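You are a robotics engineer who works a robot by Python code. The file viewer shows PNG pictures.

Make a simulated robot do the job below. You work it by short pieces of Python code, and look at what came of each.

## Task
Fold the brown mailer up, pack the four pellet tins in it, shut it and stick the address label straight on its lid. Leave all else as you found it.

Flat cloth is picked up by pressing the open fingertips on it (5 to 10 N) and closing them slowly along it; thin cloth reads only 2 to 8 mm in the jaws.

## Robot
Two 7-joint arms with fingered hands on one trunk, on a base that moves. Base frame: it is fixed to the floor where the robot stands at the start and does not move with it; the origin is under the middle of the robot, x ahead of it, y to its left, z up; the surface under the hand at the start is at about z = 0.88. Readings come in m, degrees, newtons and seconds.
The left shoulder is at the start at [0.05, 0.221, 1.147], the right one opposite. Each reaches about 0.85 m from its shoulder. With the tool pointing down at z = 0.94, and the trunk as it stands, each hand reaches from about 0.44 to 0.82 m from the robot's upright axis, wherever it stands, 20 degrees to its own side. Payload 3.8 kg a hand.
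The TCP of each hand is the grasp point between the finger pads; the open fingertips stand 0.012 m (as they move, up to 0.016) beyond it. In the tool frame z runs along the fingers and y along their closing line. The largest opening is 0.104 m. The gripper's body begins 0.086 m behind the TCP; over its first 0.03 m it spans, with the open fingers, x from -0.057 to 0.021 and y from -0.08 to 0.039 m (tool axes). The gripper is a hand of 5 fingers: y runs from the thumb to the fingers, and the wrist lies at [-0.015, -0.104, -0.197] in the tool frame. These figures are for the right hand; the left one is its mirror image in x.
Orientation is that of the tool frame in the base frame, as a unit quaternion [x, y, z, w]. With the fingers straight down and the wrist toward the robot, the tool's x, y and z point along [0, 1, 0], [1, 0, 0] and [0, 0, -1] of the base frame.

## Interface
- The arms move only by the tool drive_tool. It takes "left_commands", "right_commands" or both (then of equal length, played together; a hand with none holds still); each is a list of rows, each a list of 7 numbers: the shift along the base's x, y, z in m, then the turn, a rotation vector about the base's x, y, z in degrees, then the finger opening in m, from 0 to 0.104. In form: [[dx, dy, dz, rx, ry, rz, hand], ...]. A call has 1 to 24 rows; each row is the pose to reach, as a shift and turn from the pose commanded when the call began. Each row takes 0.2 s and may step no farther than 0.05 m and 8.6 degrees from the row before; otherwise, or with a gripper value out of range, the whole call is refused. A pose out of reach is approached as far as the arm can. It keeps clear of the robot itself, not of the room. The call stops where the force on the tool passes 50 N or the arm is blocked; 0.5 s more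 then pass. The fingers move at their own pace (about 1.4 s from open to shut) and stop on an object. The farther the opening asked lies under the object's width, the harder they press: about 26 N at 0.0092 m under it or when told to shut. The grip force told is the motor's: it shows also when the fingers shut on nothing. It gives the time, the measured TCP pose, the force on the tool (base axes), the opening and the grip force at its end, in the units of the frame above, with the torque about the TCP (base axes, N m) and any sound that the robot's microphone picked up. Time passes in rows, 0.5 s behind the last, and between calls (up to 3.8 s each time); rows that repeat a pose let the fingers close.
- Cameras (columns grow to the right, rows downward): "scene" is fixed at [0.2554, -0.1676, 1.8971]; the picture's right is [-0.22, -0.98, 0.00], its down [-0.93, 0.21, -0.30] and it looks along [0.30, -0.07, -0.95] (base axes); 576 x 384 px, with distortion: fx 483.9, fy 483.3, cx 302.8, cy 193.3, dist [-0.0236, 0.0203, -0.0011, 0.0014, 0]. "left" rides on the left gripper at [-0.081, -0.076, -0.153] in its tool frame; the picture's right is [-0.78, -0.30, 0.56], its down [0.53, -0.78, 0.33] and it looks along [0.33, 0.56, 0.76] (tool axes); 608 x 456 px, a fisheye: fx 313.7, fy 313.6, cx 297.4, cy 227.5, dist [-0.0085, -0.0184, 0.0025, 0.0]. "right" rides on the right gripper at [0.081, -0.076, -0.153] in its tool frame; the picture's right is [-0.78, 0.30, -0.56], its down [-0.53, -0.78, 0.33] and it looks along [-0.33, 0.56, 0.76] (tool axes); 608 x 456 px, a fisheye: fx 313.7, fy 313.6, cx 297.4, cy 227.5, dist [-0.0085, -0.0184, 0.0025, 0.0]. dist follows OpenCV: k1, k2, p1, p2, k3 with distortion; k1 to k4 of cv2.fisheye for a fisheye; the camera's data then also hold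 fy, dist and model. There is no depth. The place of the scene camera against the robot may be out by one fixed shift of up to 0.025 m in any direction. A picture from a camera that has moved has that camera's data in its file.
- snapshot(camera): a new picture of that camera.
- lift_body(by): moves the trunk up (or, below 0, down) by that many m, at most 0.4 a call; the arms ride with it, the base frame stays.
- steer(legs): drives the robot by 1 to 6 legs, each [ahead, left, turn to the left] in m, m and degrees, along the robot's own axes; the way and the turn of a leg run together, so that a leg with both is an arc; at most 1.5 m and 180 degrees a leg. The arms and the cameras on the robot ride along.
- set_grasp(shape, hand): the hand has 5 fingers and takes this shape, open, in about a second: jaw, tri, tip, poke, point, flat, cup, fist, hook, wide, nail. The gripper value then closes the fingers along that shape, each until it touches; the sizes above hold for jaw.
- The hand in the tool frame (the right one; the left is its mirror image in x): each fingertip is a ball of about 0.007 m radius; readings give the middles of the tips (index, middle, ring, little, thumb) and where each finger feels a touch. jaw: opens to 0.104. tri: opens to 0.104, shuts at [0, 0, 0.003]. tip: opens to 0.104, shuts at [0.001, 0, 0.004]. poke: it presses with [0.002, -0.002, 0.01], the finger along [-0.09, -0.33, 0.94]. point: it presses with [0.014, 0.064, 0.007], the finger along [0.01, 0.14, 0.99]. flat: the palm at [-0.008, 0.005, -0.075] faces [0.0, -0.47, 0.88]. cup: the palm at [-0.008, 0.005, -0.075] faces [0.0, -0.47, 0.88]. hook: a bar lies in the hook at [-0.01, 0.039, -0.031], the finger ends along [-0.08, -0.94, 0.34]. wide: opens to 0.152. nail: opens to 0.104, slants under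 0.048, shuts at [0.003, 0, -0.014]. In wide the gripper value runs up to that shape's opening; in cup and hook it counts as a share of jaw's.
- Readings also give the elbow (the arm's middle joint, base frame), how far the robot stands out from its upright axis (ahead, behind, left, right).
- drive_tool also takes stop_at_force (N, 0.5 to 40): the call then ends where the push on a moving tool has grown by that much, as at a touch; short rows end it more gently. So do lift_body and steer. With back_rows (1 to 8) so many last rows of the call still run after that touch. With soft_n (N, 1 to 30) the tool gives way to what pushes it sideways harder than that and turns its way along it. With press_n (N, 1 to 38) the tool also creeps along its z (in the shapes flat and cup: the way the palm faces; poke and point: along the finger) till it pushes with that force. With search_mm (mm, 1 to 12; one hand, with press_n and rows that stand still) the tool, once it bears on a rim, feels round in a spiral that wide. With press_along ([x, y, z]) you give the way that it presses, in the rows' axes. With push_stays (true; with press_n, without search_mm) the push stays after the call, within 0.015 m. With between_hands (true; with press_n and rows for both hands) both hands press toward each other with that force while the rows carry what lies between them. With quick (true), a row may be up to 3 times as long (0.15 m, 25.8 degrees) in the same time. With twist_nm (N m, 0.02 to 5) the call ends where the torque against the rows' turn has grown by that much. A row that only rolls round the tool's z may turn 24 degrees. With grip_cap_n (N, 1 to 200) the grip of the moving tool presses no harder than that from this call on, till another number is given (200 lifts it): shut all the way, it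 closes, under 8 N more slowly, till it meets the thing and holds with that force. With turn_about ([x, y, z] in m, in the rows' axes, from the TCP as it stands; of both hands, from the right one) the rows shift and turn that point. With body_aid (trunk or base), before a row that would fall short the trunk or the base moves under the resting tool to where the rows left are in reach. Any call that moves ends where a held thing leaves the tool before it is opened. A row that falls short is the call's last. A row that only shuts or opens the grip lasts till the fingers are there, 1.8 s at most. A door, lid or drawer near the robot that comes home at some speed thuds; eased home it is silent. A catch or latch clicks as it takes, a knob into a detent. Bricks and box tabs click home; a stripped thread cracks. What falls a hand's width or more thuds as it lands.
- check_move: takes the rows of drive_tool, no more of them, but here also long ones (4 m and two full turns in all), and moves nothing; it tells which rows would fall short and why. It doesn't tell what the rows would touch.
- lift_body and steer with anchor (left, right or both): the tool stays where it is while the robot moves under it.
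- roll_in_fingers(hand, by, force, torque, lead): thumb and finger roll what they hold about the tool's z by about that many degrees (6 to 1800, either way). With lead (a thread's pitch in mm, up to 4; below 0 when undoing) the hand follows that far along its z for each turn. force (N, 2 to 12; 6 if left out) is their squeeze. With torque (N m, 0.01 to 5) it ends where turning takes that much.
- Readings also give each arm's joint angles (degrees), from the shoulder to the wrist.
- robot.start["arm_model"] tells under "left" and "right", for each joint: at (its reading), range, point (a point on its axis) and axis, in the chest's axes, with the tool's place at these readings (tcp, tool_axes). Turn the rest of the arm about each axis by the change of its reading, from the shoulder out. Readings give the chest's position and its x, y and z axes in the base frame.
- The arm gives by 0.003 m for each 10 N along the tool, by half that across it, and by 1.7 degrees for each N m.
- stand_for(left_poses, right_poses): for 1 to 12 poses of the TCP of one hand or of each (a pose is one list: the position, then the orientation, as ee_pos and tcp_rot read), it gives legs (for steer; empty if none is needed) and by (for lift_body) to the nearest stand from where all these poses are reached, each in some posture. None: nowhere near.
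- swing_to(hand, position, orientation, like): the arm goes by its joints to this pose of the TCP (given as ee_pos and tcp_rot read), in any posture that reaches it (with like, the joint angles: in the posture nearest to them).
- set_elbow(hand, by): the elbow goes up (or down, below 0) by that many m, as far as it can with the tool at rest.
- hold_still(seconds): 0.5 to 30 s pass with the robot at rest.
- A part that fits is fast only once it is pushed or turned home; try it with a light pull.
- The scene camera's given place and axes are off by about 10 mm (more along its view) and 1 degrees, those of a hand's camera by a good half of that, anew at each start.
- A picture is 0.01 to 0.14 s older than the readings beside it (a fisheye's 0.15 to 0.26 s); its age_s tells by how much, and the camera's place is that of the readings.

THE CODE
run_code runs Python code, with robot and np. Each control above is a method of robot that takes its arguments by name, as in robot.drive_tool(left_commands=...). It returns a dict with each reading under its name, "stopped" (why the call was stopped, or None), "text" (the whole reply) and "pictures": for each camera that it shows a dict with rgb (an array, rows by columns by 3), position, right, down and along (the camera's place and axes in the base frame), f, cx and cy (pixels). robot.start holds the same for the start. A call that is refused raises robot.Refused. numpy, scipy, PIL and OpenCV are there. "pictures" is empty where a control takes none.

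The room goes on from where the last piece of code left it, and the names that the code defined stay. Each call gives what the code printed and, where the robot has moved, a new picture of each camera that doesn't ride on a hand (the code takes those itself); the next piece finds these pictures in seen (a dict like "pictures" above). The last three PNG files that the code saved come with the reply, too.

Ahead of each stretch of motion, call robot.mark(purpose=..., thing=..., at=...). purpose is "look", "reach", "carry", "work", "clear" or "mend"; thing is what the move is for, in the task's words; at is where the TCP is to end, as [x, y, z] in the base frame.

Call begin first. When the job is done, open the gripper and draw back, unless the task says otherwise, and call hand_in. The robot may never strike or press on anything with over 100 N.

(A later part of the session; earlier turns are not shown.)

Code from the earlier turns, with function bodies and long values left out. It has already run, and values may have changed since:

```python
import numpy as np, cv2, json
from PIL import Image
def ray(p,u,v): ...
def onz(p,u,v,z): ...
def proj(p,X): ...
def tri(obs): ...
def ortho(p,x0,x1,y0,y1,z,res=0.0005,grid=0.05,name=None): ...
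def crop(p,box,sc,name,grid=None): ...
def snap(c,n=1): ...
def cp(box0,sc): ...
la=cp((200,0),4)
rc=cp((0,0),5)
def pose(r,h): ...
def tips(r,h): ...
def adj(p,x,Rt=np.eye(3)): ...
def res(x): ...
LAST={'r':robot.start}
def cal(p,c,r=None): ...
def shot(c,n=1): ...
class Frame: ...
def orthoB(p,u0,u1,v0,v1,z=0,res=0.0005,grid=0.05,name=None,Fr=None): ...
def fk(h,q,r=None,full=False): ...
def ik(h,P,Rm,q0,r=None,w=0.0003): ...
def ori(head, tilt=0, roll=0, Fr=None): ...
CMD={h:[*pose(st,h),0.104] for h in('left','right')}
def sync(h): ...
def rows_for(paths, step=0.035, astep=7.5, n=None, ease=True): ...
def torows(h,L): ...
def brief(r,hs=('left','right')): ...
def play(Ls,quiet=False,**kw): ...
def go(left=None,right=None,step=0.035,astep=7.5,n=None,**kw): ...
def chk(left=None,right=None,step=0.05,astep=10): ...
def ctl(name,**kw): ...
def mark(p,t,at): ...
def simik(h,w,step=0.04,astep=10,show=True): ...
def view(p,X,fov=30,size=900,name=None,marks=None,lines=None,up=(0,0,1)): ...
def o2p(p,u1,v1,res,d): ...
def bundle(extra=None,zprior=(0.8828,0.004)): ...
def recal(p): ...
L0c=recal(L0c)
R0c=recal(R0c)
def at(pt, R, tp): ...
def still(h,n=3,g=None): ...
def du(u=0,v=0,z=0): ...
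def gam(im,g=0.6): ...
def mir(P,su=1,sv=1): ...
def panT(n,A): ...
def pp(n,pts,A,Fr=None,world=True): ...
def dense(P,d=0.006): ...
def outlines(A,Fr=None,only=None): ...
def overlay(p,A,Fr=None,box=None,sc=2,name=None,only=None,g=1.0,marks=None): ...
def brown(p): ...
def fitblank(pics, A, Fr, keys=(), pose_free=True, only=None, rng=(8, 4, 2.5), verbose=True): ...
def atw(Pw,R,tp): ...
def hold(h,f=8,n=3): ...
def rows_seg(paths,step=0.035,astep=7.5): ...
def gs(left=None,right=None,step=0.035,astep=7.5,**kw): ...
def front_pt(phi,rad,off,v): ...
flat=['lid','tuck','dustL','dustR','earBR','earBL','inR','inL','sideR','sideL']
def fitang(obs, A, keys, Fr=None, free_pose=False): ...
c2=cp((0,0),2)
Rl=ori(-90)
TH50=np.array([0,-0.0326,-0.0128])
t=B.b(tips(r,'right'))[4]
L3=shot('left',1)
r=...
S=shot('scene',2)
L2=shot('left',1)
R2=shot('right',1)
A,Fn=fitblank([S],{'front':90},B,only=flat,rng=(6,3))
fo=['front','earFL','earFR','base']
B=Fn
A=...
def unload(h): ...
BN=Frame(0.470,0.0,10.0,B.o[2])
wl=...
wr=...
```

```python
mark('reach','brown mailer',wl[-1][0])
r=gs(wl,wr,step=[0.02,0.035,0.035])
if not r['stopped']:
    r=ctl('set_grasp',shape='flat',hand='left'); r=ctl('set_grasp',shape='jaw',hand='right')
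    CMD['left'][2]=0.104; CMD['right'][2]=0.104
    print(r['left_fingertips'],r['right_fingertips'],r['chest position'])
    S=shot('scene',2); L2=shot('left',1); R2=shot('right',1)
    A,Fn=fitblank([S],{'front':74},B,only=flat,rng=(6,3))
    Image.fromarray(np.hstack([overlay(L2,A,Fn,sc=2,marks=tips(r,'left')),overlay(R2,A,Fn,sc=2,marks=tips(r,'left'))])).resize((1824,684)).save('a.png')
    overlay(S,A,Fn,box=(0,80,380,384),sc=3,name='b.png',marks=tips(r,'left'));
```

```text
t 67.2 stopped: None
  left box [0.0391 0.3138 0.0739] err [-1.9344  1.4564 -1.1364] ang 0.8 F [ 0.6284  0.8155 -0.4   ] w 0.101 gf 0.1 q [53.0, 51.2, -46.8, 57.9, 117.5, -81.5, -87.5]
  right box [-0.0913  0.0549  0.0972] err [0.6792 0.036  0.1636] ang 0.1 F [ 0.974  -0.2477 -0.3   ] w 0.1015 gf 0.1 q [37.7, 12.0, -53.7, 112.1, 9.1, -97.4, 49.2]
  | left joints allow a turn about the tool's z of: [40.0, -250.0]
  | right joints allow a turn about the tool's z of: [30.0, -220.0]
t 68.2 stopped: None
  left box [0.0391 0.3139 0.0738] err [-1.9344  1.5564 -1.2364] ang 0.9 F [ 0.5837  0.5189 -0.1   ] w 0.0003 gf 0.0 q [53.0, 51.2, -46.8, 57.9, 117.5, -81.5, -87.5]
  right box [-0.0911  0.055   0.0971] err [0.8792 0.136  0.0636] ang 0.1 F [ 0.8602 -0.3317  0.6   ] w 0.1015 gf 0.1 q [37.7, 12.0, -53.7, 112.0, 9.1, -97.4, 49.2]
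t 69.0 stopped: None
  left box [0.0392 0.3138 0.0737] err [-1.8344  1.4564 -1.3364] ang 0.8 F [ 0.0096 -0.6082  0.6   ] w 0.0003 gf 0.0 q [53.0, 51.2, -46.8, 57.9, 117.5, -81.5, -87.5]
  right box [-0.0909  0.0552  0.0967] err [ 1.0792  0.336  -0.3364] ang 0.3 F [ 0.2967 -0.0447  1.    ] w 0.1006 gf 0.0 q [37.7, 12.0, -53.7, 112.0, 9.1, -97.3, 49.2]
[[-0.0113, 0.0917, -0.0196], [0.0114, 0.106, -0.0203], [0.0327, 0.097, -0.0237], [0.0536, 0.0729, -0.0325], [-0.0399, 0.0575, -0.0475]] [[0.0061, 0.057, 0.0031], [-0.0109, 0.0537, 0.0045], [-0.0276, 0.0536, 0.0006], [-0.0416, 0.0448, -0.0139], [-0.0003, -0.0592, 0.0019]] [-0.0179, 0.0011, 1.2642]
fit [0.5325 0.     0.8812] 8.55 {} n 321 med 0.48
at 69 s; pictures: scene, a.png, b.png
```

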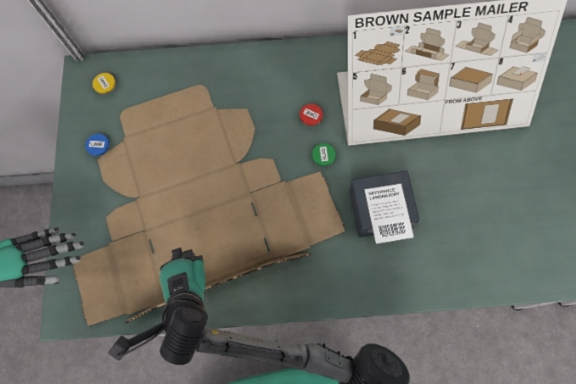

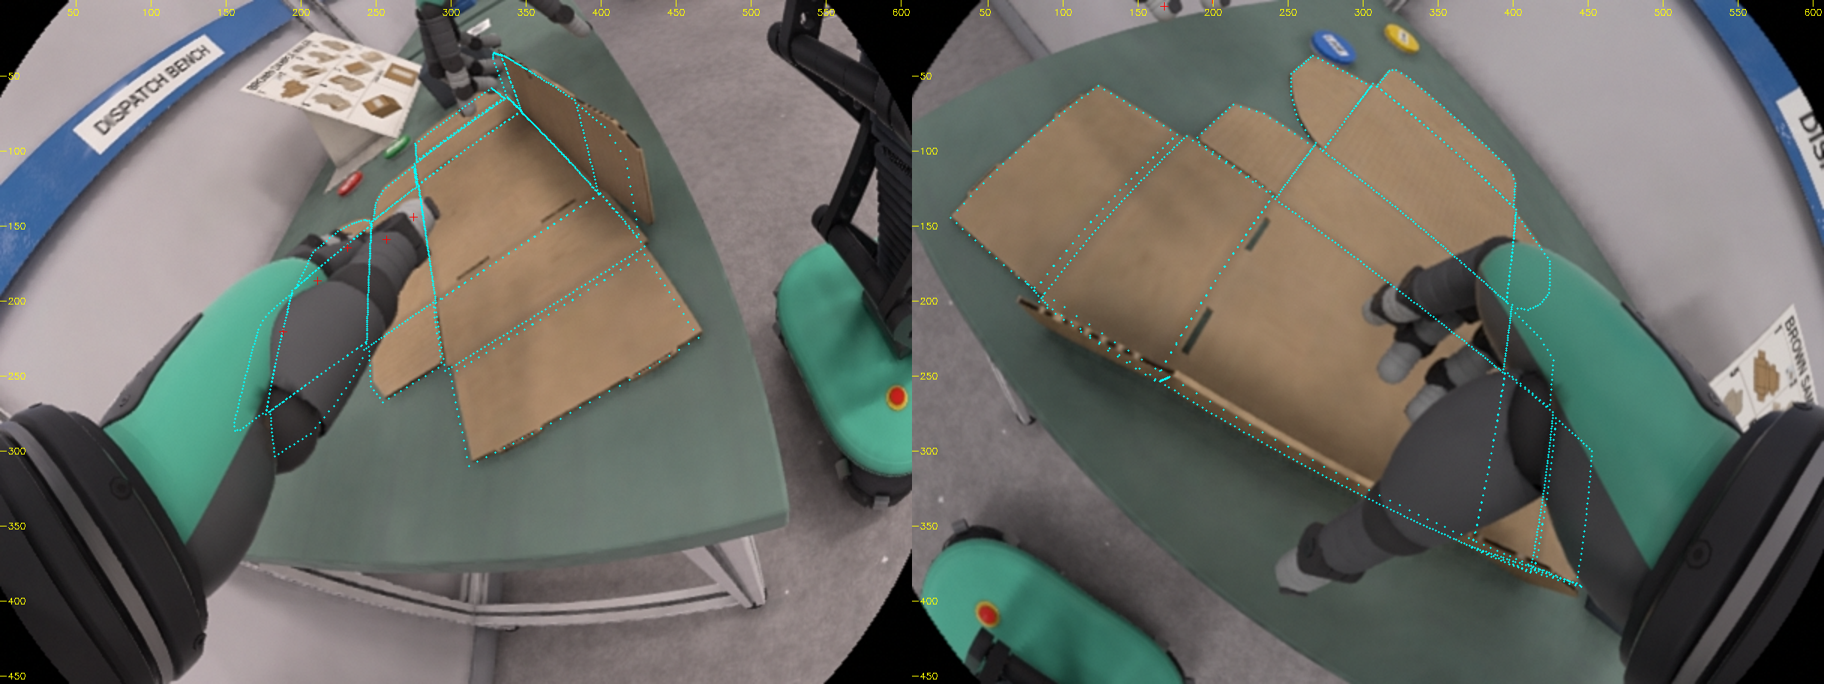

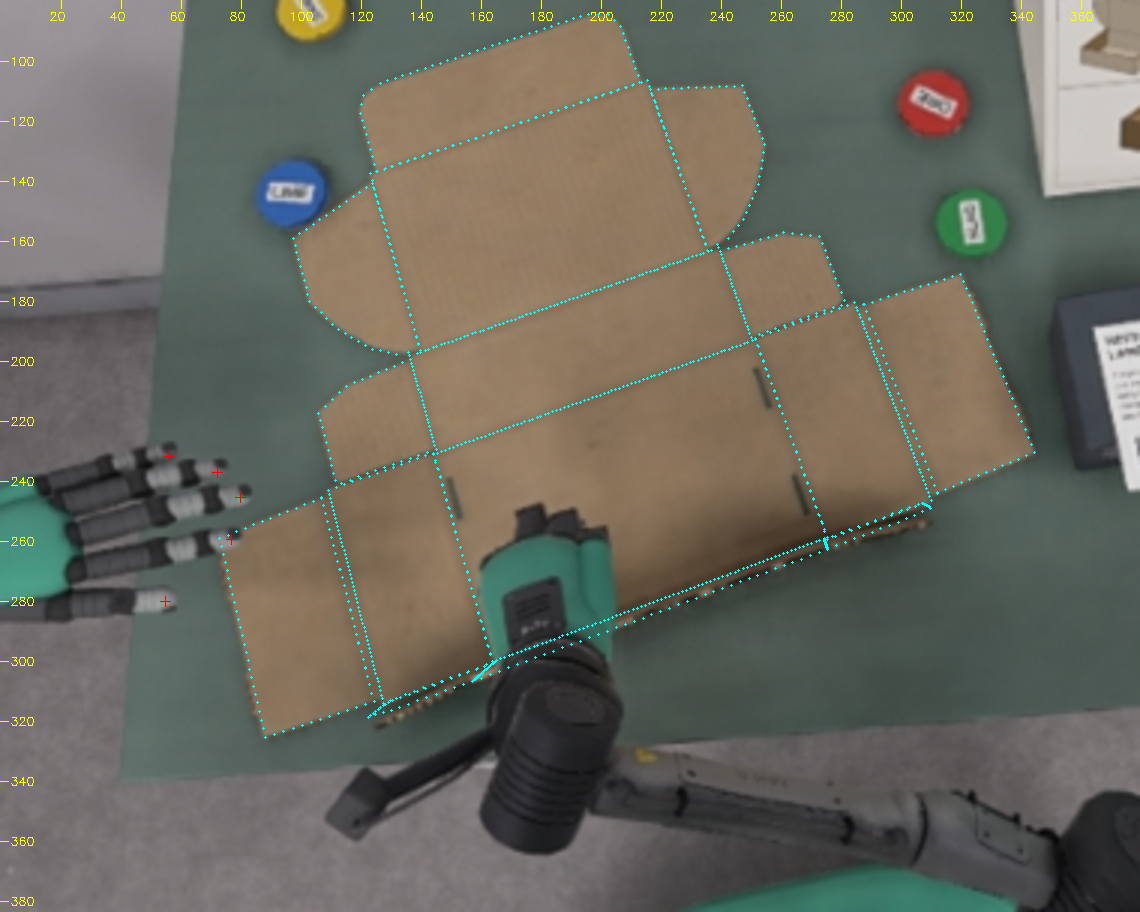

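```python
B=Fn
FLT=np.array(LAST['r']['left_fingertips']); THF=FLT[4]
def fake(dz):
    t=-dz/0.1111; r=dict(LAST['r']); pit=np.radians(2.38+t*(8.1-2.38))
    r['chest position']=[-0.018+t*0.0287,0.001,1.2637+dz]; r['chest axes']=[[np.cos(pit),0,-np.sin(pit)],[0,1,0],[np.sin(pit),0,np.cos(pit)]]; return r
def back_pt(phi,rad,off,v,Fr=None):
    a=np.radians(phi); return (Fr or B).w(0.079+rad*np.cos(a)+off*np.sin(a),v,rad*np.sin(a)-off*np.cos(a))
for (cx,cy,yw) in [(0.47,0,10),(0.465,0,15),(0.46,0,20)]:
  for dz in (0,-0.05,-0.1):
    Fr=Frame(cx,cy,yw,B.o[2]); rr=fake(dz); out=[]
    R=ori(-90,18,Fr=Fr); q=LAST['r']['left_joint angles']
    for X_ in (Fr.w(0.139,0.26,0.025),Fr.w(0.139,0.09,0.025),back_pt(90,0.06,0.01,0.09,Fr),back_pt(135,0.06,0.01,0.09,Fr)):
        q,e,a=ik('left',atw(X_,R,THF),R,q,rr); out.append('%d/%d/%.3f'%(q[3],q[5],e))
    q=LAST['r']['right_joint angles']
    for X_,t in ((Fr.w(-0.085,0.05,0.14),15),(Fr.w(-0.077,0.05,0.012),0)):
        q,e,a=ik('right',X_,ori(0,t,Fr=Fr),q,rr); out.append('R%d/%d/%.3f'%(q[3],q[5],e))
    print(cx,yw,dz,out)
```

```text
0.47 10 0 ['10/-79/0.022', '10/-69/0.014', '46/-67/0.000', '64/-60/0.000', 'R131/-98/0.000', 'R114/-87/0.000']
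0.47 10 -0.05 ['11/-86/0.009', '18/-75/0.000', '61/-66/0.000', '76/-60/0.000', 'R135/-108/0.000', 'R121/-96/0.000']
0.47 10 -0.1 ['27/-89/0.000', '46/-72/0.000', '72/-67/0.000', '85/-61/0.000', 'R137/-114/0.000', 'R126/-101/0.000']
0.465 15 0 ['11/-81/0.006', '10/-70/0.001', '61/-59/0.000', '75/-53/0.000', 'R135/-94/0.000', 'R117/-84/0.000']
0.465 15 -0.05 ['37/-80/0.000', '46/-65/0.000', '73/-59/0.000', '85/-53/0.000', 'R139/-104/0.000', 'R124/-94/0.000']
0.465 15 -0.1 ['53/-79/0.000', '61/-65/0.000', '82/-61/0.000', '94/-55/0.000', 'R141/-114/0.000', 'R129/-102/0.000']
0.46 20 0 ['41/-72/0.000', '45/-59/0.000', '72/-52/0.000', '84/-45/0.000', 'R138/-90/0.000', 'R120/-81/0.000']
0.46 20 -0.05 ['58/-70/0.000', '61/-58/0.000', '83/-52/0.000', '94/-46/0.000', 'R142/-101/0.000', 'R126/-91/0.000']
0.46 20 -0.1 ['70/-69/0.000', '73/-58/0.000', '91/-54/0.000', '102/-47/0.000', 'R143/-113/0.002', 'R132/-101/0.000']
at 69 s; pictures: none, as the robot has not moved
```

```python
sync('right'); sync('left')
BN=Frame(0.46,0.0,20.0,B.o[2])
wr=[(front_pt(74,0.045,0,0.055)+du(0,0,0.022),ori(0,12),0.07),(front_pt(74,0.045,0,0.055),ori(0,15),0.03)]
mark('reach','brown mailer',wr[-1][0])
r=gs(None,wr,step=0.012)
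mark('work','brown mailer',wr[-1][0])
r=play(still('right',2,0.0),grip_cap_n=20)
print(r['right_fingertips'])
R2=shot('right',1); L2=shot('left',1)
Image.fromarray(np.hstack([overlay(L2,A,sc=2),overlay(R2,A,sc=2)])).resize((1824,684)).save('a.png')
```

```text
t 70.5 stopped: None
  left box [0.0388 0.3136 0.0738] err [-0.1 -0.1  0.1] ang 0.0 F [ 0.1829 -0.1286 -0.8   ] w 0.0003 gf 0.1 q [53.0, 51.2, -46.8, 57.9, 117.5, -81.5, -87.5]
  right box [-0.0915  0.0556  0.0444] err [-0.1752  0.5707  1.1069] ang 0.2 F [-0.2275 -0.168   0.2   ] w 0.0357 gf 1.7 q [29.2, 19.4, -62.5, 114.4, -10.6, -80.1, 58.6]
  | right joints allow a turn about the tool's z of: [70.0, -250.0]
t 72.8 stopped: None
  left box [0.0389 0.3137 0.0737] err [0. 0. 0.] ang 0.0 F [-0.5539 -0.3212 -0.3   ] w 0.0003 gf 0.1 q [53.0, 51.2, -46.8, 57.9, 117.5, -81.5, -87.5]
  right box [-0.0912  0.0553  0.0439] err [0.1248 0.3707 0.6069] ang 0.3 F [ 0.4944 -0.0743 -0.1   ] w 0.0 gf 20.6 q [29.3, 19.4, -62.5, 114.3, -10.6, -80.0, 58.6]
  | left_mean force: [-0.06, -0.13, 0.1]
  | right_mean force: [0.17, -0.08, 0.08]
  | right_touch: [[0.0104, -0.0012, 0.0038], [-0.01, -0.0023, 0.0026], [-0.027, -0.0028, 0.0001], [-0.0419, -0.0036, -0.0119], [0.0021, -0.0043, 0.0023]]
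  | right joints allow a turn about the tool's z of: [70.0, -250.0]
[[0.0102, 0.003, 0.0037], [-0.0101, 0.0035, 0.0038], [-0.0268, 0.0034, 0.0004], [-0.0427, 0.0017, -0.0123], [0.002, -0.009, 0.003]]
at 73 s; pictures: scene, a.png
```

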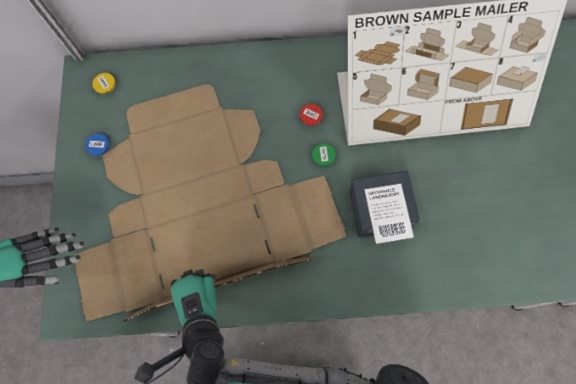

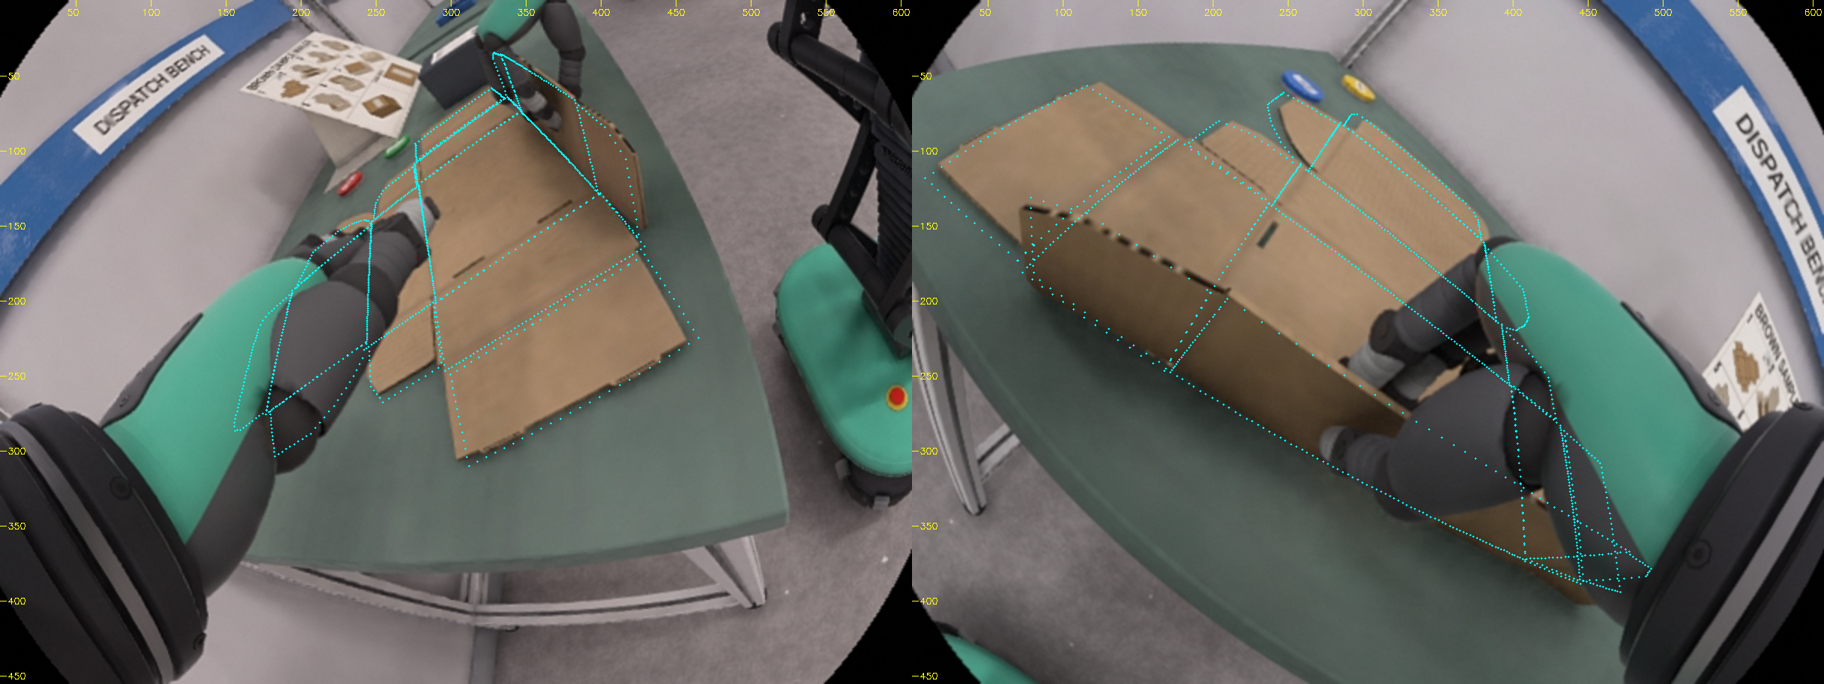

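```python
BM=Frame(0.475,0.0,12.0,B.o[2])
wr=[(B.w(-0.098,0.055,0.068),ori(0,12),0.0),(BM.w(-0.09,0.055,0.118),ori(0,6,Fr=BM),0.0),(BN.w(-0.088,0.055,0.145),ori(1.5,1,Fr=BN),0.0)]
c=chk(None,wr)
mark('carry','brown mailer',wr[-1][0])
r=gs(None,wr,step=0.015,astep=3)
S=shot('scene',2); L2=shot('left',1); R2=shot('right',1)
A2={'front':74,'pitch':14,'dz':0.083,'back':3,'lid':2}
Image.fromarray(np.hstack([overlay(L2,A2,BN,sc=2),overlay(R2,A2,BN,sc=2)])).resize((1824,684)).save('a.png')
overlay(S,A2,BN,box=(0,80,380,384),sc=3,name='b.png');
```

```text
every row is in reach
right fingertips at the last pose, as now bent (base frame): [[0.357, 0.031, 1.023], [0.365, 0.013, 1.024], [0.371, -0.003, 1.027], [0.375, -0.018, 1.039], [0.349, 0.019, 1.024]]
t 75.5 stopped: None
  left box [0.0389 0.3136 0.0738] err [ 0.  -0.1  0.1] ang 0.1 F [0.0595 0.3956 0.1   ] w 0.0003 gf 0.0 q [53.0, 51.2, -46.8, 57.8, 117.5, -81.5, -87.5]
  right box [-0.1699  0.0473  0.1461] err [-0.9959 -0.0853  1.0636] ang 0.4 F [ 0.351  -0.3561 -1.1   ] w 0.0 gf 20.1 q [34.8, 18.9, -51.7, 132.1, 16.9, -103.1, 43.1]
  | right_touch: [[0.0079, 0.0012, 0.004], [-0.0109, -0.0013, 0.0026], [-0.0255, -0.0049, 0.0004], -, [0.0011, -0.0043, 0.0033]]
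  | right joints allow a turn about the tool's z of: [20.0, -240.0]
at 76 s; pictures: scene, a.png, b.png
```

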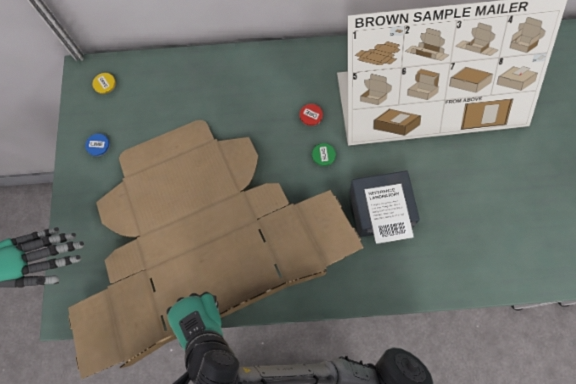

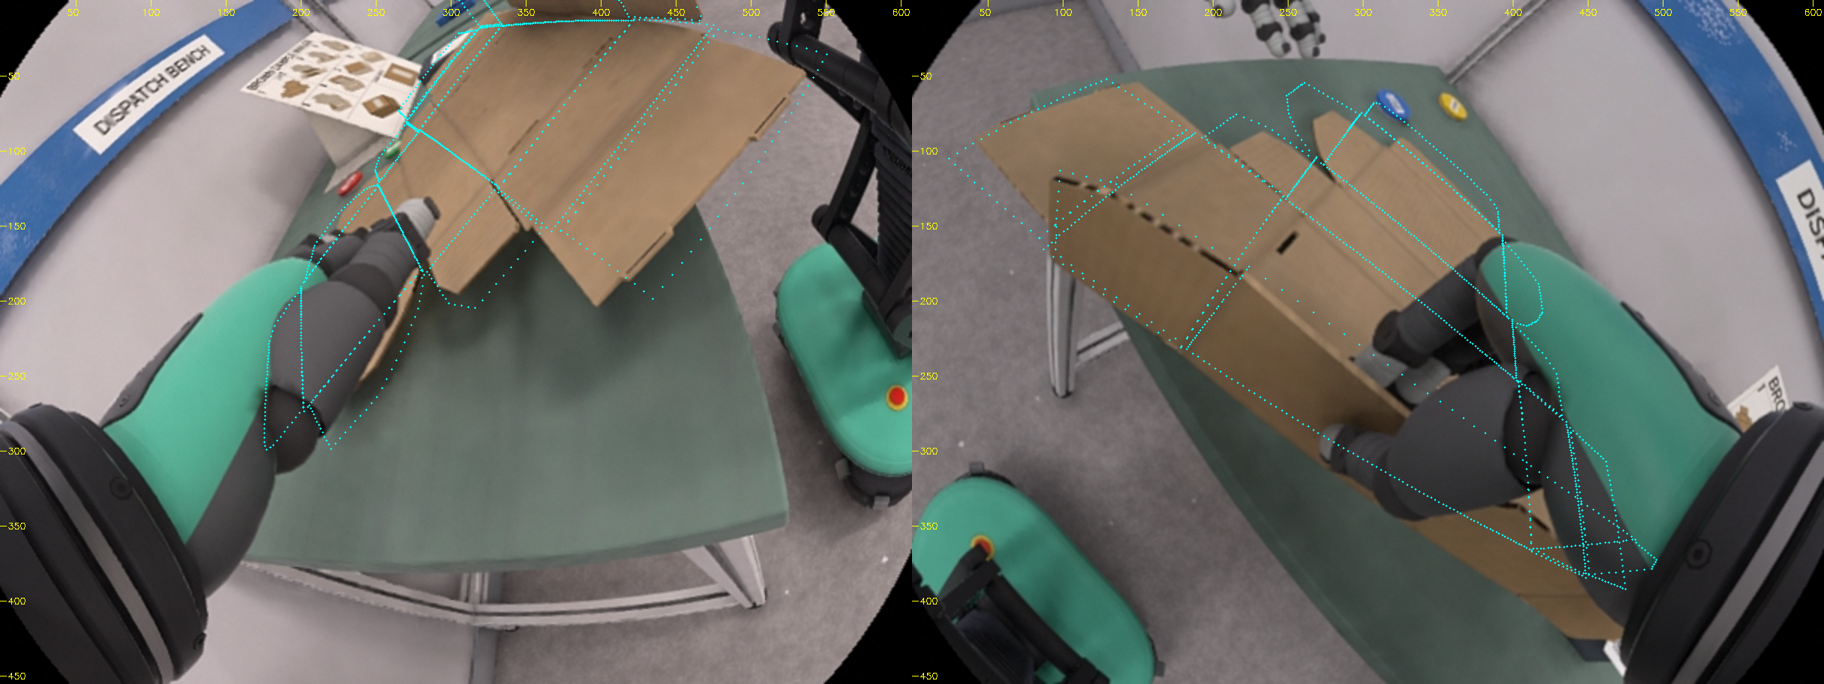

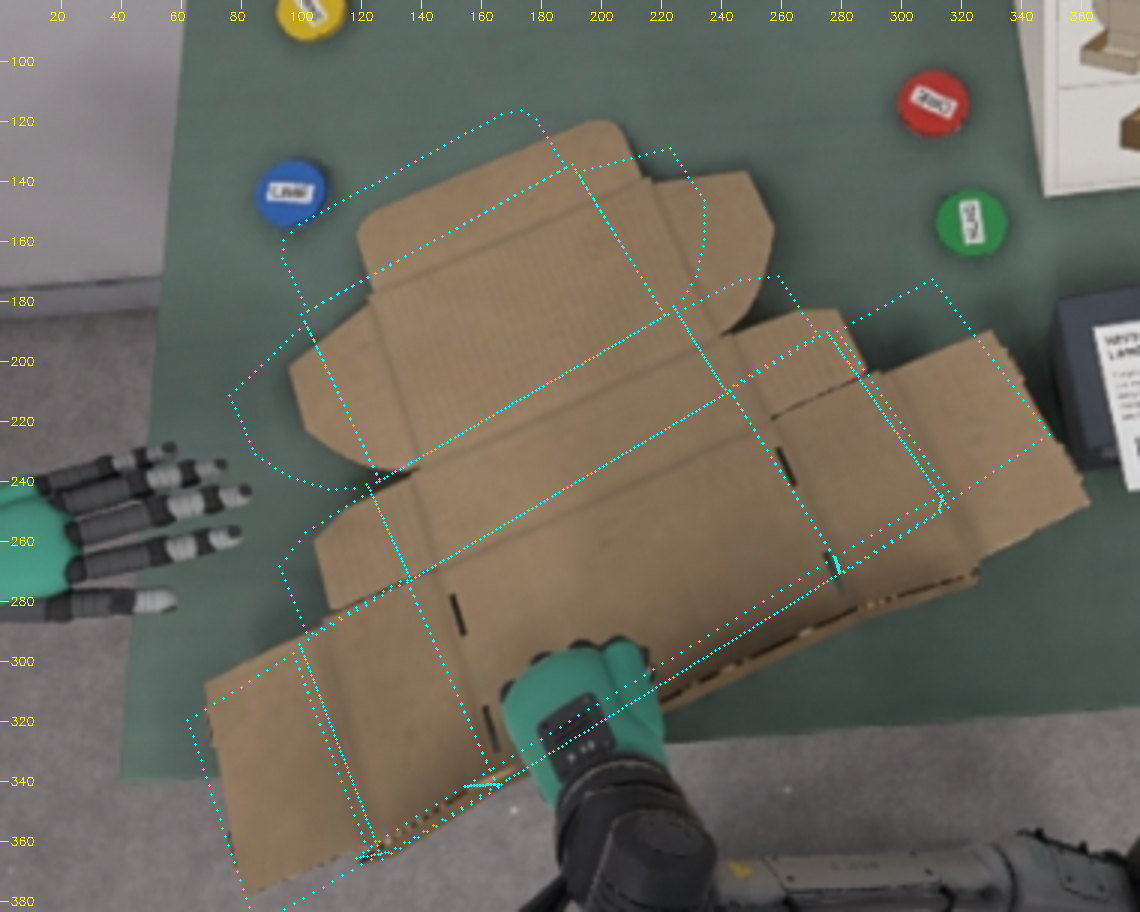

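```python
s3=cp((0,80),3); l15=cp((0,0),1.5); r15=cp((-608,0),1.5)
obs=[(S,'dustL',(.281,.181),s3(289,368)),(S,'dustR',(.281,-.181),s3(748,172)),(S,'earBL',(.1392,.1953),s3(314,540)),(S,'earBR',(.1392,-.1953),s3(837,310)),
(S,'inL',(.0734,.2841),s3(205,685)),(S,'inL',(-.0734,.2841),s3(247,895)),(S,'inR',(.0734,-.2841),s3(992,331)),(S,'inR',(-.0734,-.2841),s3(1090,504)),
(S,'base',(.0418,.1168),s3(459,615)),(S,'base',(-.0418,.1168),s3(491,729)),(S,'base',(.0418,-.1168),s3(786,467)),(S,'lid',(.3123,.1125),s3(368,295)),(S,'lid',(.1592,.113),s3(415,468)),(S,'lid',(.1592,-.113),s3(720,335)),
(L2,'inL',(.0734,.2841),l15(597,305)),(L2,'inL',(-.0734,.2841),l15(807,72)),(L2,'earBL',(.1392,.1953),l15(457,294)),(L2,'base',(.081,.1212),l15(494,183)),
(R2,'inL',(.0734,.2841),r15(1138,84)),(R2,'inL',(-.0734,.2841),r15(979,141)),(R2,'earBL',(.1392,.1953),r15(1263,132)),(R2,'dustL',(.281,.181),r15(1332,111)),(R2,'base',(.0418,.1168),r15(1288,243)),(R2,'front',(-.157,.121),r15(1243,274))]
A2,F2=fitang(obs,A2,['pitch','dz','roll','back','lid','front','sideL','sideR'],BN,free_pose=True)
print(A2['dz'])
for n,q in (('back',(.079,.121)),('back',(.158,.121)),('earBL',(.139,.195)),('dustL',(.2265,.181)),('lid',(.3125,.1125)),('tuck',(.386,0)),('inL',(.0734,.284)),('inR',(-.0734,-.284)),('front',(-.079,.055))): print(n,q,pp(n,q,A2,F2,False),pp(n,q,A2,F2))
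```

```text
{'pitch': np.float64(14.4), 'dz': np.float64(0.1), 'roll': np.float64(0.2), 'back': np.float64(3.5), 'lid': np.float64(-1.1), 'front': np.float64(73.4), 'sideL': np.float64(0.2), 'sideR': np.float64(-0.2)} [ 0.4469 -0.0136  0.8812] 13.00 res [-0.  -0.5 -0.4  0.1 -0.4 -0.2  0.  -0.3  0.3 -1.1 -0.4  0.3 -0.5  0.3
 -0.  -0.2  0.2 -0.1  0.8 -0.   0.3  0.1  0.   0.3  1.5 -0.9  0.1 -0.4
  0.7  0.3  0.4 -0.2  0.1  1.1 -1.2 -0.2  0.7 -0.2 -2.  -0.7  0.6 -0.4
  0.3  0.3 -0.   1.2  0.1  0.1]
0.0795826489025745
back (0.079, 0.121) [[0.0766 0.121  0.0604]] [[0.4944 0.1216 0.9417]]
back (0.158, 0.121) [[0.1542 0.121  0.0455]] [[0.57   0.139  0.9268]]
earBL (0.139, 0.195) [[0.1356 0.195  0.0494]] [[0.5352 0.207  0.9306]]
dustL (0.2265, 0.181) [[0.2213 0.181  0.0315]] [[0.6218 0.2126 0.9128]]
lid (0.3125, 0.1125) [[0.3053 0.1125 0.0133]] [[0.7191 0.1647 0.8946]]
tuck (0.386, 0) [[ 0.3771 -0.0001 -0.0024]] [[0.8144 0.0712 0.8788]]
inL (0.0734, 0.284) [[0.0715 0.284  0.063 ]] [[0.4527 0.2793 0.9442]]
inR (-0.0734, -0.284) [[-0.0715 -0.284   0.0961]] [[ 0.4411 -0.3064  0.9774]]
front (-0.079, 0.055) [[-0.0765  0.055   0.0994]] [[0.36   0.0228 0.9807]]
at 76 s; pictures: none, as the robot has not moved
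```

```python
B=F2; sync('left')
for hd,tl,uu in((-90,16,0.132),(-84,16,0.132),(-80,16,0.130)):
    Rl=ori(hd,tl); back_dir=-(B.R@np.array([np.cos(np.radians(hd)),np.sin(np.radians(hd)),0]))
    pe=atw(B.w(uu,0.092,0.029),Rl,THF)
    wl=[(pe+back_dir*0.18+[0,0,0.045],Rl,None),(pe+back_dir*0.165,Rl,None),(pe,Rl,None)]
    print(hd,B.b(pe+FLT@Rl.T).round(3).tolist(),'cam',B.b(pe+Rl@np.array([-0.081,-0.076,-0.153])))
    c=chk(wl,None)
    q=LAST['r']['left_joint angles']
    for w in wl: q,e,a=ik('left',w[0],w[1],q); print(q.round(0),round(e,4))
```

```text
-90 [[0.161, 0.051, 0.012], [0.183, 0.038, 0.016], [0.205, 0.047, 0.017], [0.225, 0.073, 0.019], [0.132, 0.092, 0.029]] cam [0.0909 0.2494 0.0936]
every row is in reach
left fingertips at the last pose, as now bent (base frame): [[0.592, 0.071, 0.894], [0.617, 0.065, 0.896], [0.636, 0.079, 0.898], [0.651, 0.109, 0.9], [0.555, 0.107, 0.908]]
[ 54.  43. -48.  40. 116. -81. -98.] 0.0
[  56.   35.  -49.   26.  115.  -80. -106.] 0.0
[ 55.  25. -53.  39. 111. -65. -90.] 0.0
-84 [[0.165, 0.055, 0.012], [0.189, 0.044, 0.016], [0.209, 0.055, 0.017], [0.227, 0.083, 0.019], [0.132, 0.092, 0.029]] cam [0.0747 0.2442 0.0936]
every row is in reach
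left fingertips at the last pose, as now bent (base frame): [[0.596, 0.075, 0.894], [0.621, 0.072, 0.896], [0.639, 0.088, 0.898], [0.65, 0.119, 0.9], [0.555, 0.107, 0.908]]
[ 44.  53. -45.  59. 120. -70. -89.] 0.0
[ 44.  47. -46.  51. 119. -68. -94.] 0.0
[ 51.  31. -53.  51. 110. -57. -82.] 0.0
-80 [[0.165, 0.057, 0.012], [0.19, 0.048, 0.016], [0.209, 0.061, 0.017], [0.225, 0.09, 0.019], [0.13, 0.092, 0.029]] cam [0.0622 0.2399 0.0936]
every row is in reach
left fingertips at the last pose, as now bent (base frame): [[0.596, 0.078, 0.894], [0.621, 0.076, 0.896], [0.638, 0.094, 0.898], [0.647, 0.125, 0.9], [0.553, 0.106, 0.908]]
[ 38.  59. -44.  70. 122. -62. -85.] 0.0
[ 37.  52. -46.  63. 121. -61. -89.] 0.0
[ 48.  35. -54.  58. 110. -52. -76.] 0.0
at 76 s; pictures: scene
```

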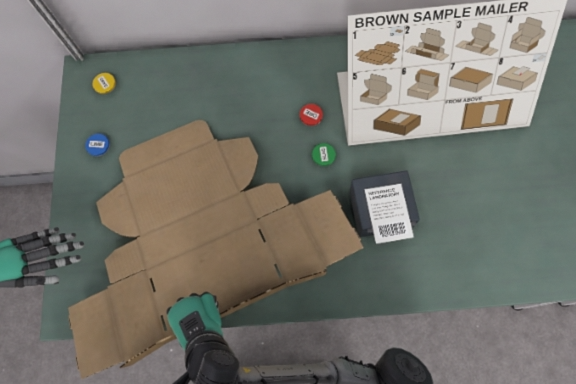

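```python
hd=-87; Rl=ori(hd,16); back_dir=-(B.R@np.array([np.cos(np.radians(hd)),np.sin(np.radians(hd)),0]))
pe=atw(B.w(0.132,0.090,0.029),Rl,THF)
wl=[(pe+back_dir*0.182+[0,0,0.03],Rl,None),(pe+back_dir*0.172,Rl,None),(pe+back_dir*0.10,Rl,None)]
mark('reach','brown mailer',pe)
r=gs(wl,None,step=[0.03,0.015,0.02])
print(B.b(tips(r,'left')))
L2=shot('left',1); R2=shot('right',1)
Image.fromarray(np.hstack([overlay(L2,A2,sc=2),overlay(R2,A2,sc=2)])).resize((1824,684)).save('a.png')
```

```text
t 78.2 stopped: None
  left box [ 0.164   0.2362 -0.0339] err [-0.9222  1.989  -1.4273] ang 0.2 F [ 0.7196  0.4496 -0.7   ] w 0.0003 gf 0.1 q [50.1, 38.2, -51.5, 45.8, 116.6, -67.5, -93.4]
  right box [-0.0787  0.0543  0.1465] err [-0.4959  0.0147  1.4636] ang 0.3 F [ 1.0045  0.7944 -0.7   ] w 0.0 gf 19.8 q [35.2, 18.7, -51.7, 131.9, 17.2, -103.4, 42.7]
  | left_touch: [-, -, [0.0351, 0.0823, -0.0501], -, -]
  | right_touch: [[0.0068, 0.0007, 0.0044], [-0.0095, -0.002, 0.0028], [-0.0268, -0.0049, 0.0006], -, [-0.0001, -0.0035, 0.0009]]
  | left joints allow a turn about the tool's z of: [20.0, -40.0]
[[0.1562 0.1508 0.0127]
 [0.1802 0.1407 0.015 ]
 [0.2009 0.1514 0.0158]
 [0.2205 0.178  0.0176]
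 [0.1262 0.1922 0.0276]]
at 78 s; pictures: scene, a.png
```

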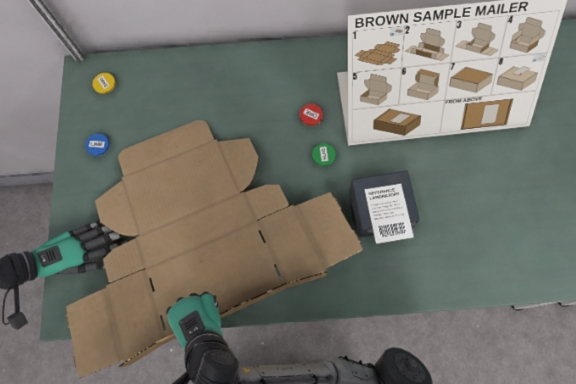

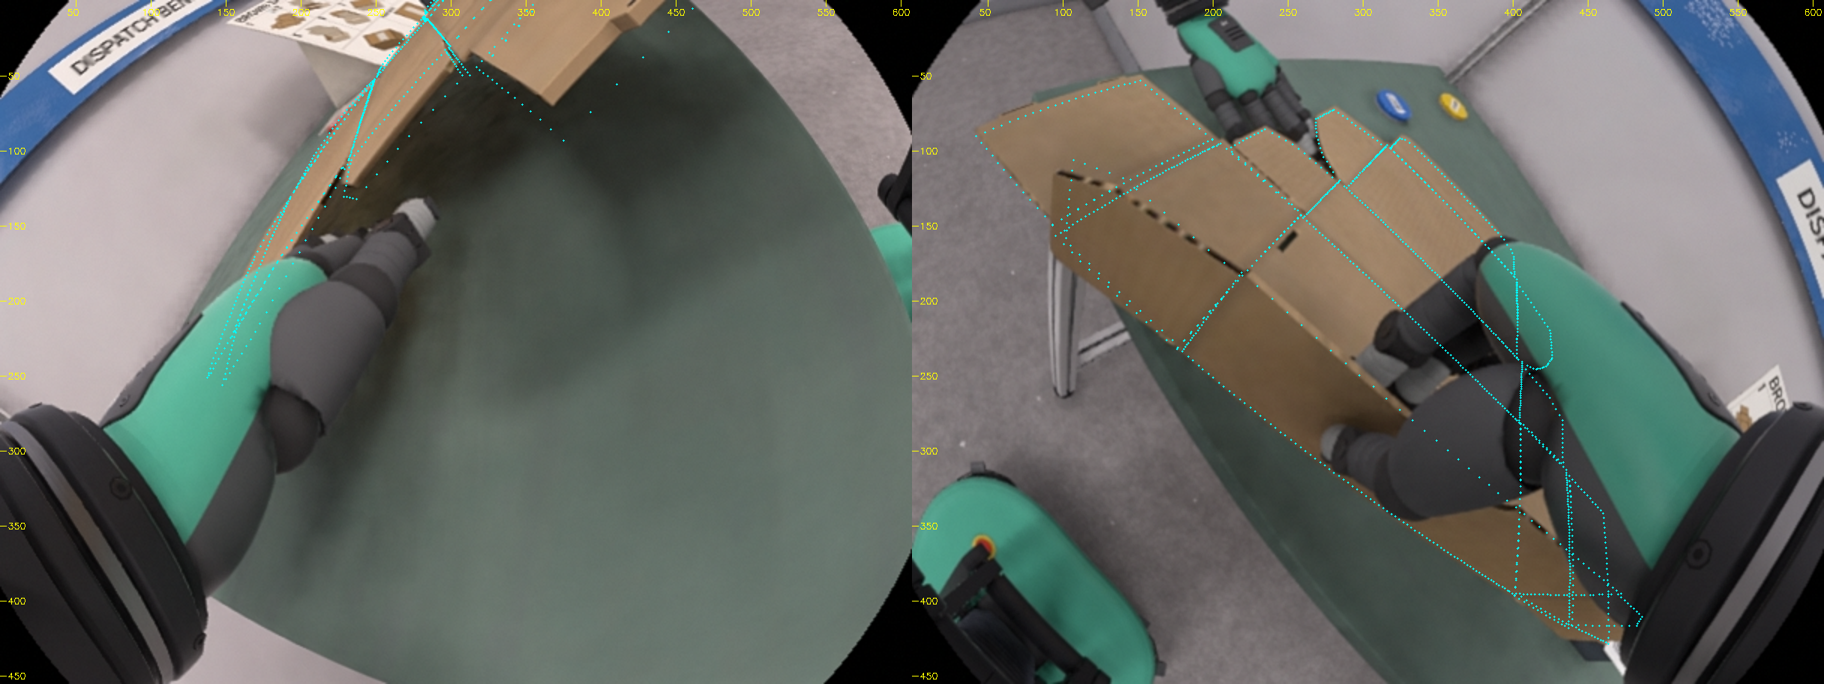

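```python
mark('reach','brown mailer',pe)
r=gs([(pe+back_dir*0.07,None,None),(pe,None,None)],[(CMD['right'][0]+du(0.004,0,0.022),None,None),(CMD['right'][0]+du(0.004,0,0.022),None,None)],step=0.014)
print(B.b(tips(r,'left')))
S=shot('scene',2);L2=shot('left',1); R2=shot('right',1)
Image.fromarray(np.hstack([crop(L2,(0,0,608,456),2,None),crop(R2,(0,0,608,456),2,None)])).resize((1824,684)).save('a.png')
overlay(S,A2,box=(0,80,380,384),sc=3,name='b.png',marks=tips(r,'left'));
```

```text
t 80.2 stopped: None
  left box [ 0.1712  0.1338 -0.0328] err [ 1.6085 -0.0864 -0.3273] ang 0.3 F [ 0.7496  0.1348 -1.5   ] w 0.0003 gf 0.0 q [52.9, 27.9, -53.1, 44.4, 110.6, -61.4, -86.5]
  right box [-0.0748  0.0539  0.1671] err [-0.4934 -0.3854  0.0636] ang 0.1 F [-0.2176 -1.3866 -0.4   ] w 0.0 gf 19.6 q [37.7, 16.6, -49.9, 131.6, 18.9, -106.7, 42.3]
  | left_touch: [-, -, [0.0316, 0.0374, -0.0825], -, -]
  | right_touch: [[0.0061, 0.003, 0.0037], [-0.0088, -0.0023, 0.0028], -, -, [-0.0003, -0.0027, 0.002]]
  | left joints allow a turn about the tool's z of: [10.0, -40.0]
  | right joints allow a turn about the tool's z of: [20.0, -230.0]
[[0.1635 0.0485 0.014 ]
 [0.1874 0.0384 0.0164]
 [0.2088 0.0483 0.0181]
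 [0.2278 0.0757 0.0188]
 [0.1334 0.0899 0.0288]]
at 80 s; pictures: scene, a.png, b.png
```

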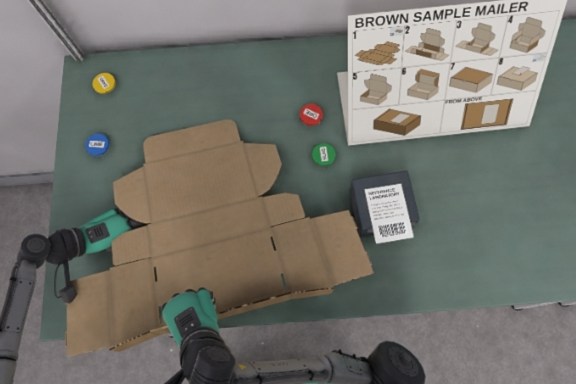

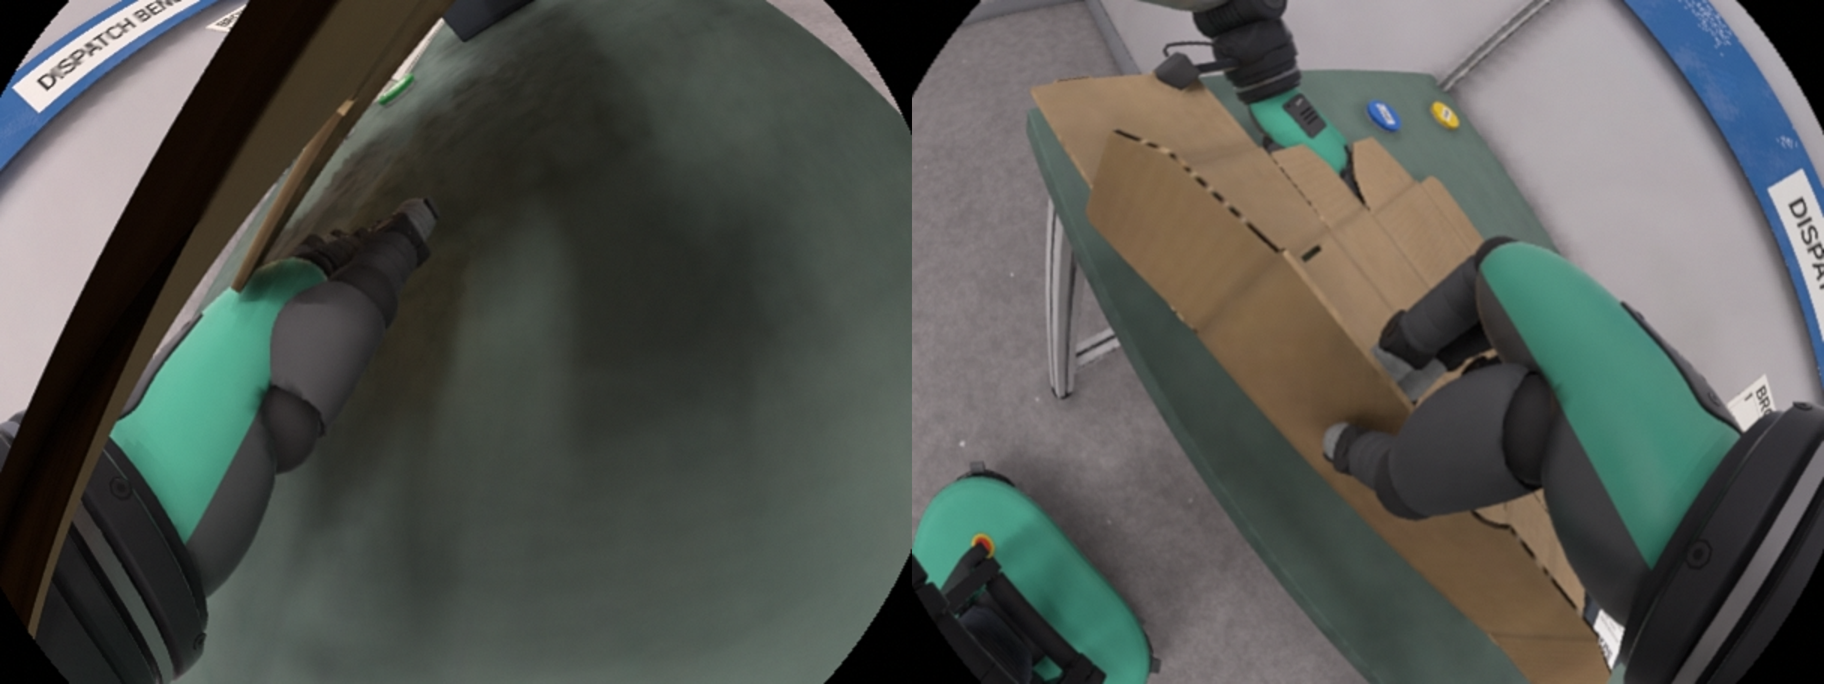

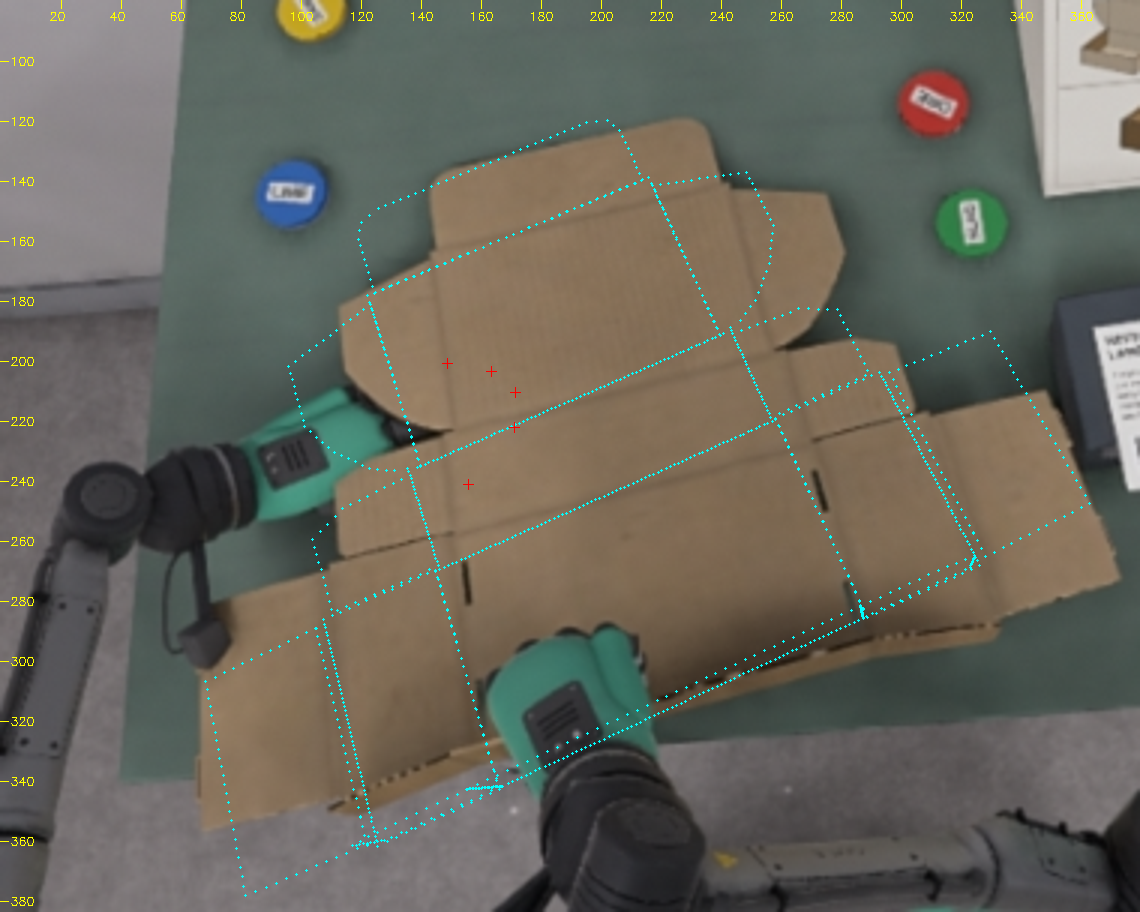

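```python
obs=[(S,'dustL',(.281,.181),s3(339,307)),(S,'dustR',(.281,-.181),s3(827,194)),(S,'earBL',(.1392,.1953),s3(334,485)),(S,'earBR',(.1392,-.1953),s3(896,345)),
(S,'inL',(-.0734,.2841),s3(202,831)),(S,'inR',(.0734,-.2841),s3(1046,392)),(S,'inR',(-.0734,-.2841),s3(1120,580)),
(S,'base',(.0418,.1168),s3(466,583)),(S,'base',(.0418,-.1168),s3(820,490)),(S,'lid',(.3123,.1125),s3(429,254)),(S,'lid',(.1592,.113),s3(453,429)),(S,'lid',(.1592,-.113),s3(775,349)),
(R2,'inL',(-.0734,.2841),r15(1031,91)),(R2,'earBL',(.1392,.1953),r15(1303,145)),(R2,'dustL',(.281,.181),r15(1375,139)),(R2,'base',(.0418,.1168),r15(1313,253)),(R2,'front',(-.157,.121),r15(1285,252))]
A3,F3=fitang(obs,A2,['pitch','dz','roll','back','lid','front','sideL','dustL','earBL'],B,free_pose=True)
print(A3['dz'])
for n,q in (('back',(.079,.121)),('back',(.158,.121)),('earBL',(.139,.195)),('dustL',(.2265,.181)),('tuck',(.386,0)),('inL',(.0734,.284)),('inR',(-.0734,-.284)),('inR',(.0734,-.284)),('front',(-.079,.055))): print(n,q,pp(n,q,A3,F3,False),pp(n,q,A3,F3))
print(F3.b(tips(r,'left')),F3.b(L2['position']),F3.b(r['right_ee_pos']))
# dispenser footprint from the first pictures
print(onz(L0c,*la(1468,573),B.o[2]-0.0015),onz(L0c,*la(1262,362),B.o[2]-0.0015),onz(R0c,*rc(938,1183),B.o[2]-0.0015))
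```

```text
{'pitch': np.float64(14.9), 'dz': np.float64(0.1), 'roll': np.float64(3.9), 'back': np.float64(0.5), 'lid': np.float64(1.0), 'front': np.float64(77.7), 'sideL': np.float64(0.2), 'dustL': np.float64(2.2), 'earBL': np.float64(-1.4)} [ 0.4418 -0.0244  0.8812] 4.57 res [-0.1 -0.1 -0.3  0.5  0.3 -0.  -0.3 -0.1  1.   0.1 -0.3 -0.2  0.   0.2
  0.6  0.   0.2  0.5  0.4 -0.4  0.1 -0.2 -0.1  0.2  0.1 -0.2  0.4  0.3
 -0.9 -1.1  0.5  0.3 -0.2 -0.3]
0.09618069054509706
back (0.079, 0.121) [[0.0784 0.1207 0.0837]] [[0.5104 0.1022 0.9649]]
back (0.158, 0.121) [[0.1549 0.1207 0.064 ]] [[0.5867 0.1083 0.9453]]
earBL (0.139, 0.195) [[0.1374 0.1946 0.0718]] [[0.5633 0.1806 0.9531]]
dustL (0.2265, 0.181) [[0.2232 0.1802 0.0546]] [[0.65   0.173  0.9358]]
tuck (0.386, 0) [[ 0.3746 -0.0005  0.0033]] [[0.8153 0.005  0.8846]]
inL (0.0734, 0.284) [[0.076  0.2833 0.0964]] [[0.495  0.2641 0.9776]]
inR (-0.0734, -0.284) [[-0.076  -0.2833  0.0961]] [[ 0.3886 -0.3128  0.9773]]
inR (0.0734, -0.284) [[ 0.0658 -0.2833  0.0582]] [[ 0.53   -0.3015  0.9395]]
front (-0.079, 0.055) [[-0.0754  0.0549  0.1201]] [[0.3623 0.0243 1.0014]]
[[0.1605 0.0823 0.014 ]
 [0.1857 0.0759 0.0164]
 [0.2054 0.0888 0.0181]
 [0.2201 0.1187 0.0188]
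 [0.1247 0.1189 0.0288]] [0.0508 0.2685 0.0935] [-0.076   0.0527  0.1671]
[ 0.4843 -0.322   0.8797] [ 0.5919 -0.3255  0.8797] [ 0.4771 -0.4356  0.8797]
at 80 s; pictures: none, as the robot has not moved
```

```python
BL=Frame(0.4635,-0.017,5.0,B.o[2]); sync('right')
wr=[(BL.w(-0.091,0.053,0.10),ori(13,9,Fr=BL),0.0),(BL.w(-0.098,0.053,0.047),ori(9,20,Fr=BL),0.0)]
mark('carry','brown mailer',wr[-1][0])
r=gs(None,wr,step=0.013,astep=3)
S=shot('scene',2);L2=shot('left',1); R2=shot('right',1)
A4={'front':75,'pitch':-10,'dz':0.016}
Image.fromarray(np.hstack([crop(L2,(0,0,608,456),2,None),overlay(R2,A4,BL)])).resize((1824,684)).save('a.png')
overlay(S,A4,BL,box=(0,80,380,384),sc=3,name='b.png',marks=tips(r,'left'));
```

```text
t 82.9 stopped: None
  left box [ 0.1708  0.1352 -0.0339] err [ 0.9085  1.2136 -1.4273] ang 0.3 F [ 0.2549  0.6595 -0.5   ] w 0.0003 gf 0.0 q [52.8, 27.5, -53.0, 43.5, 110.8, -61.4, -87.3]
  right box [-0.0753  0.0588  0.0469] err [-0.9537 -0.4571 -0.1364] ang 0.4 F [-0.1276 -0.9969  1.    ] w 0.0 gf 20.2 q [20.6, 28.9, -68.0, 128.5, -21.3, -77.4, 61.0]
  | right_touch: [[0.0064, 0.0007, 0.0043], [-0.0082, -0.0015, 0.0044], [-0.0266, -0.0037, -0.0011], -, [-0.0015, -0.0028, 0.0012]]
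  | right joints allow a turn about the tool's z of: [80.0, -290.0]
at 83 s; pictures: scene, a.png, b.png
```

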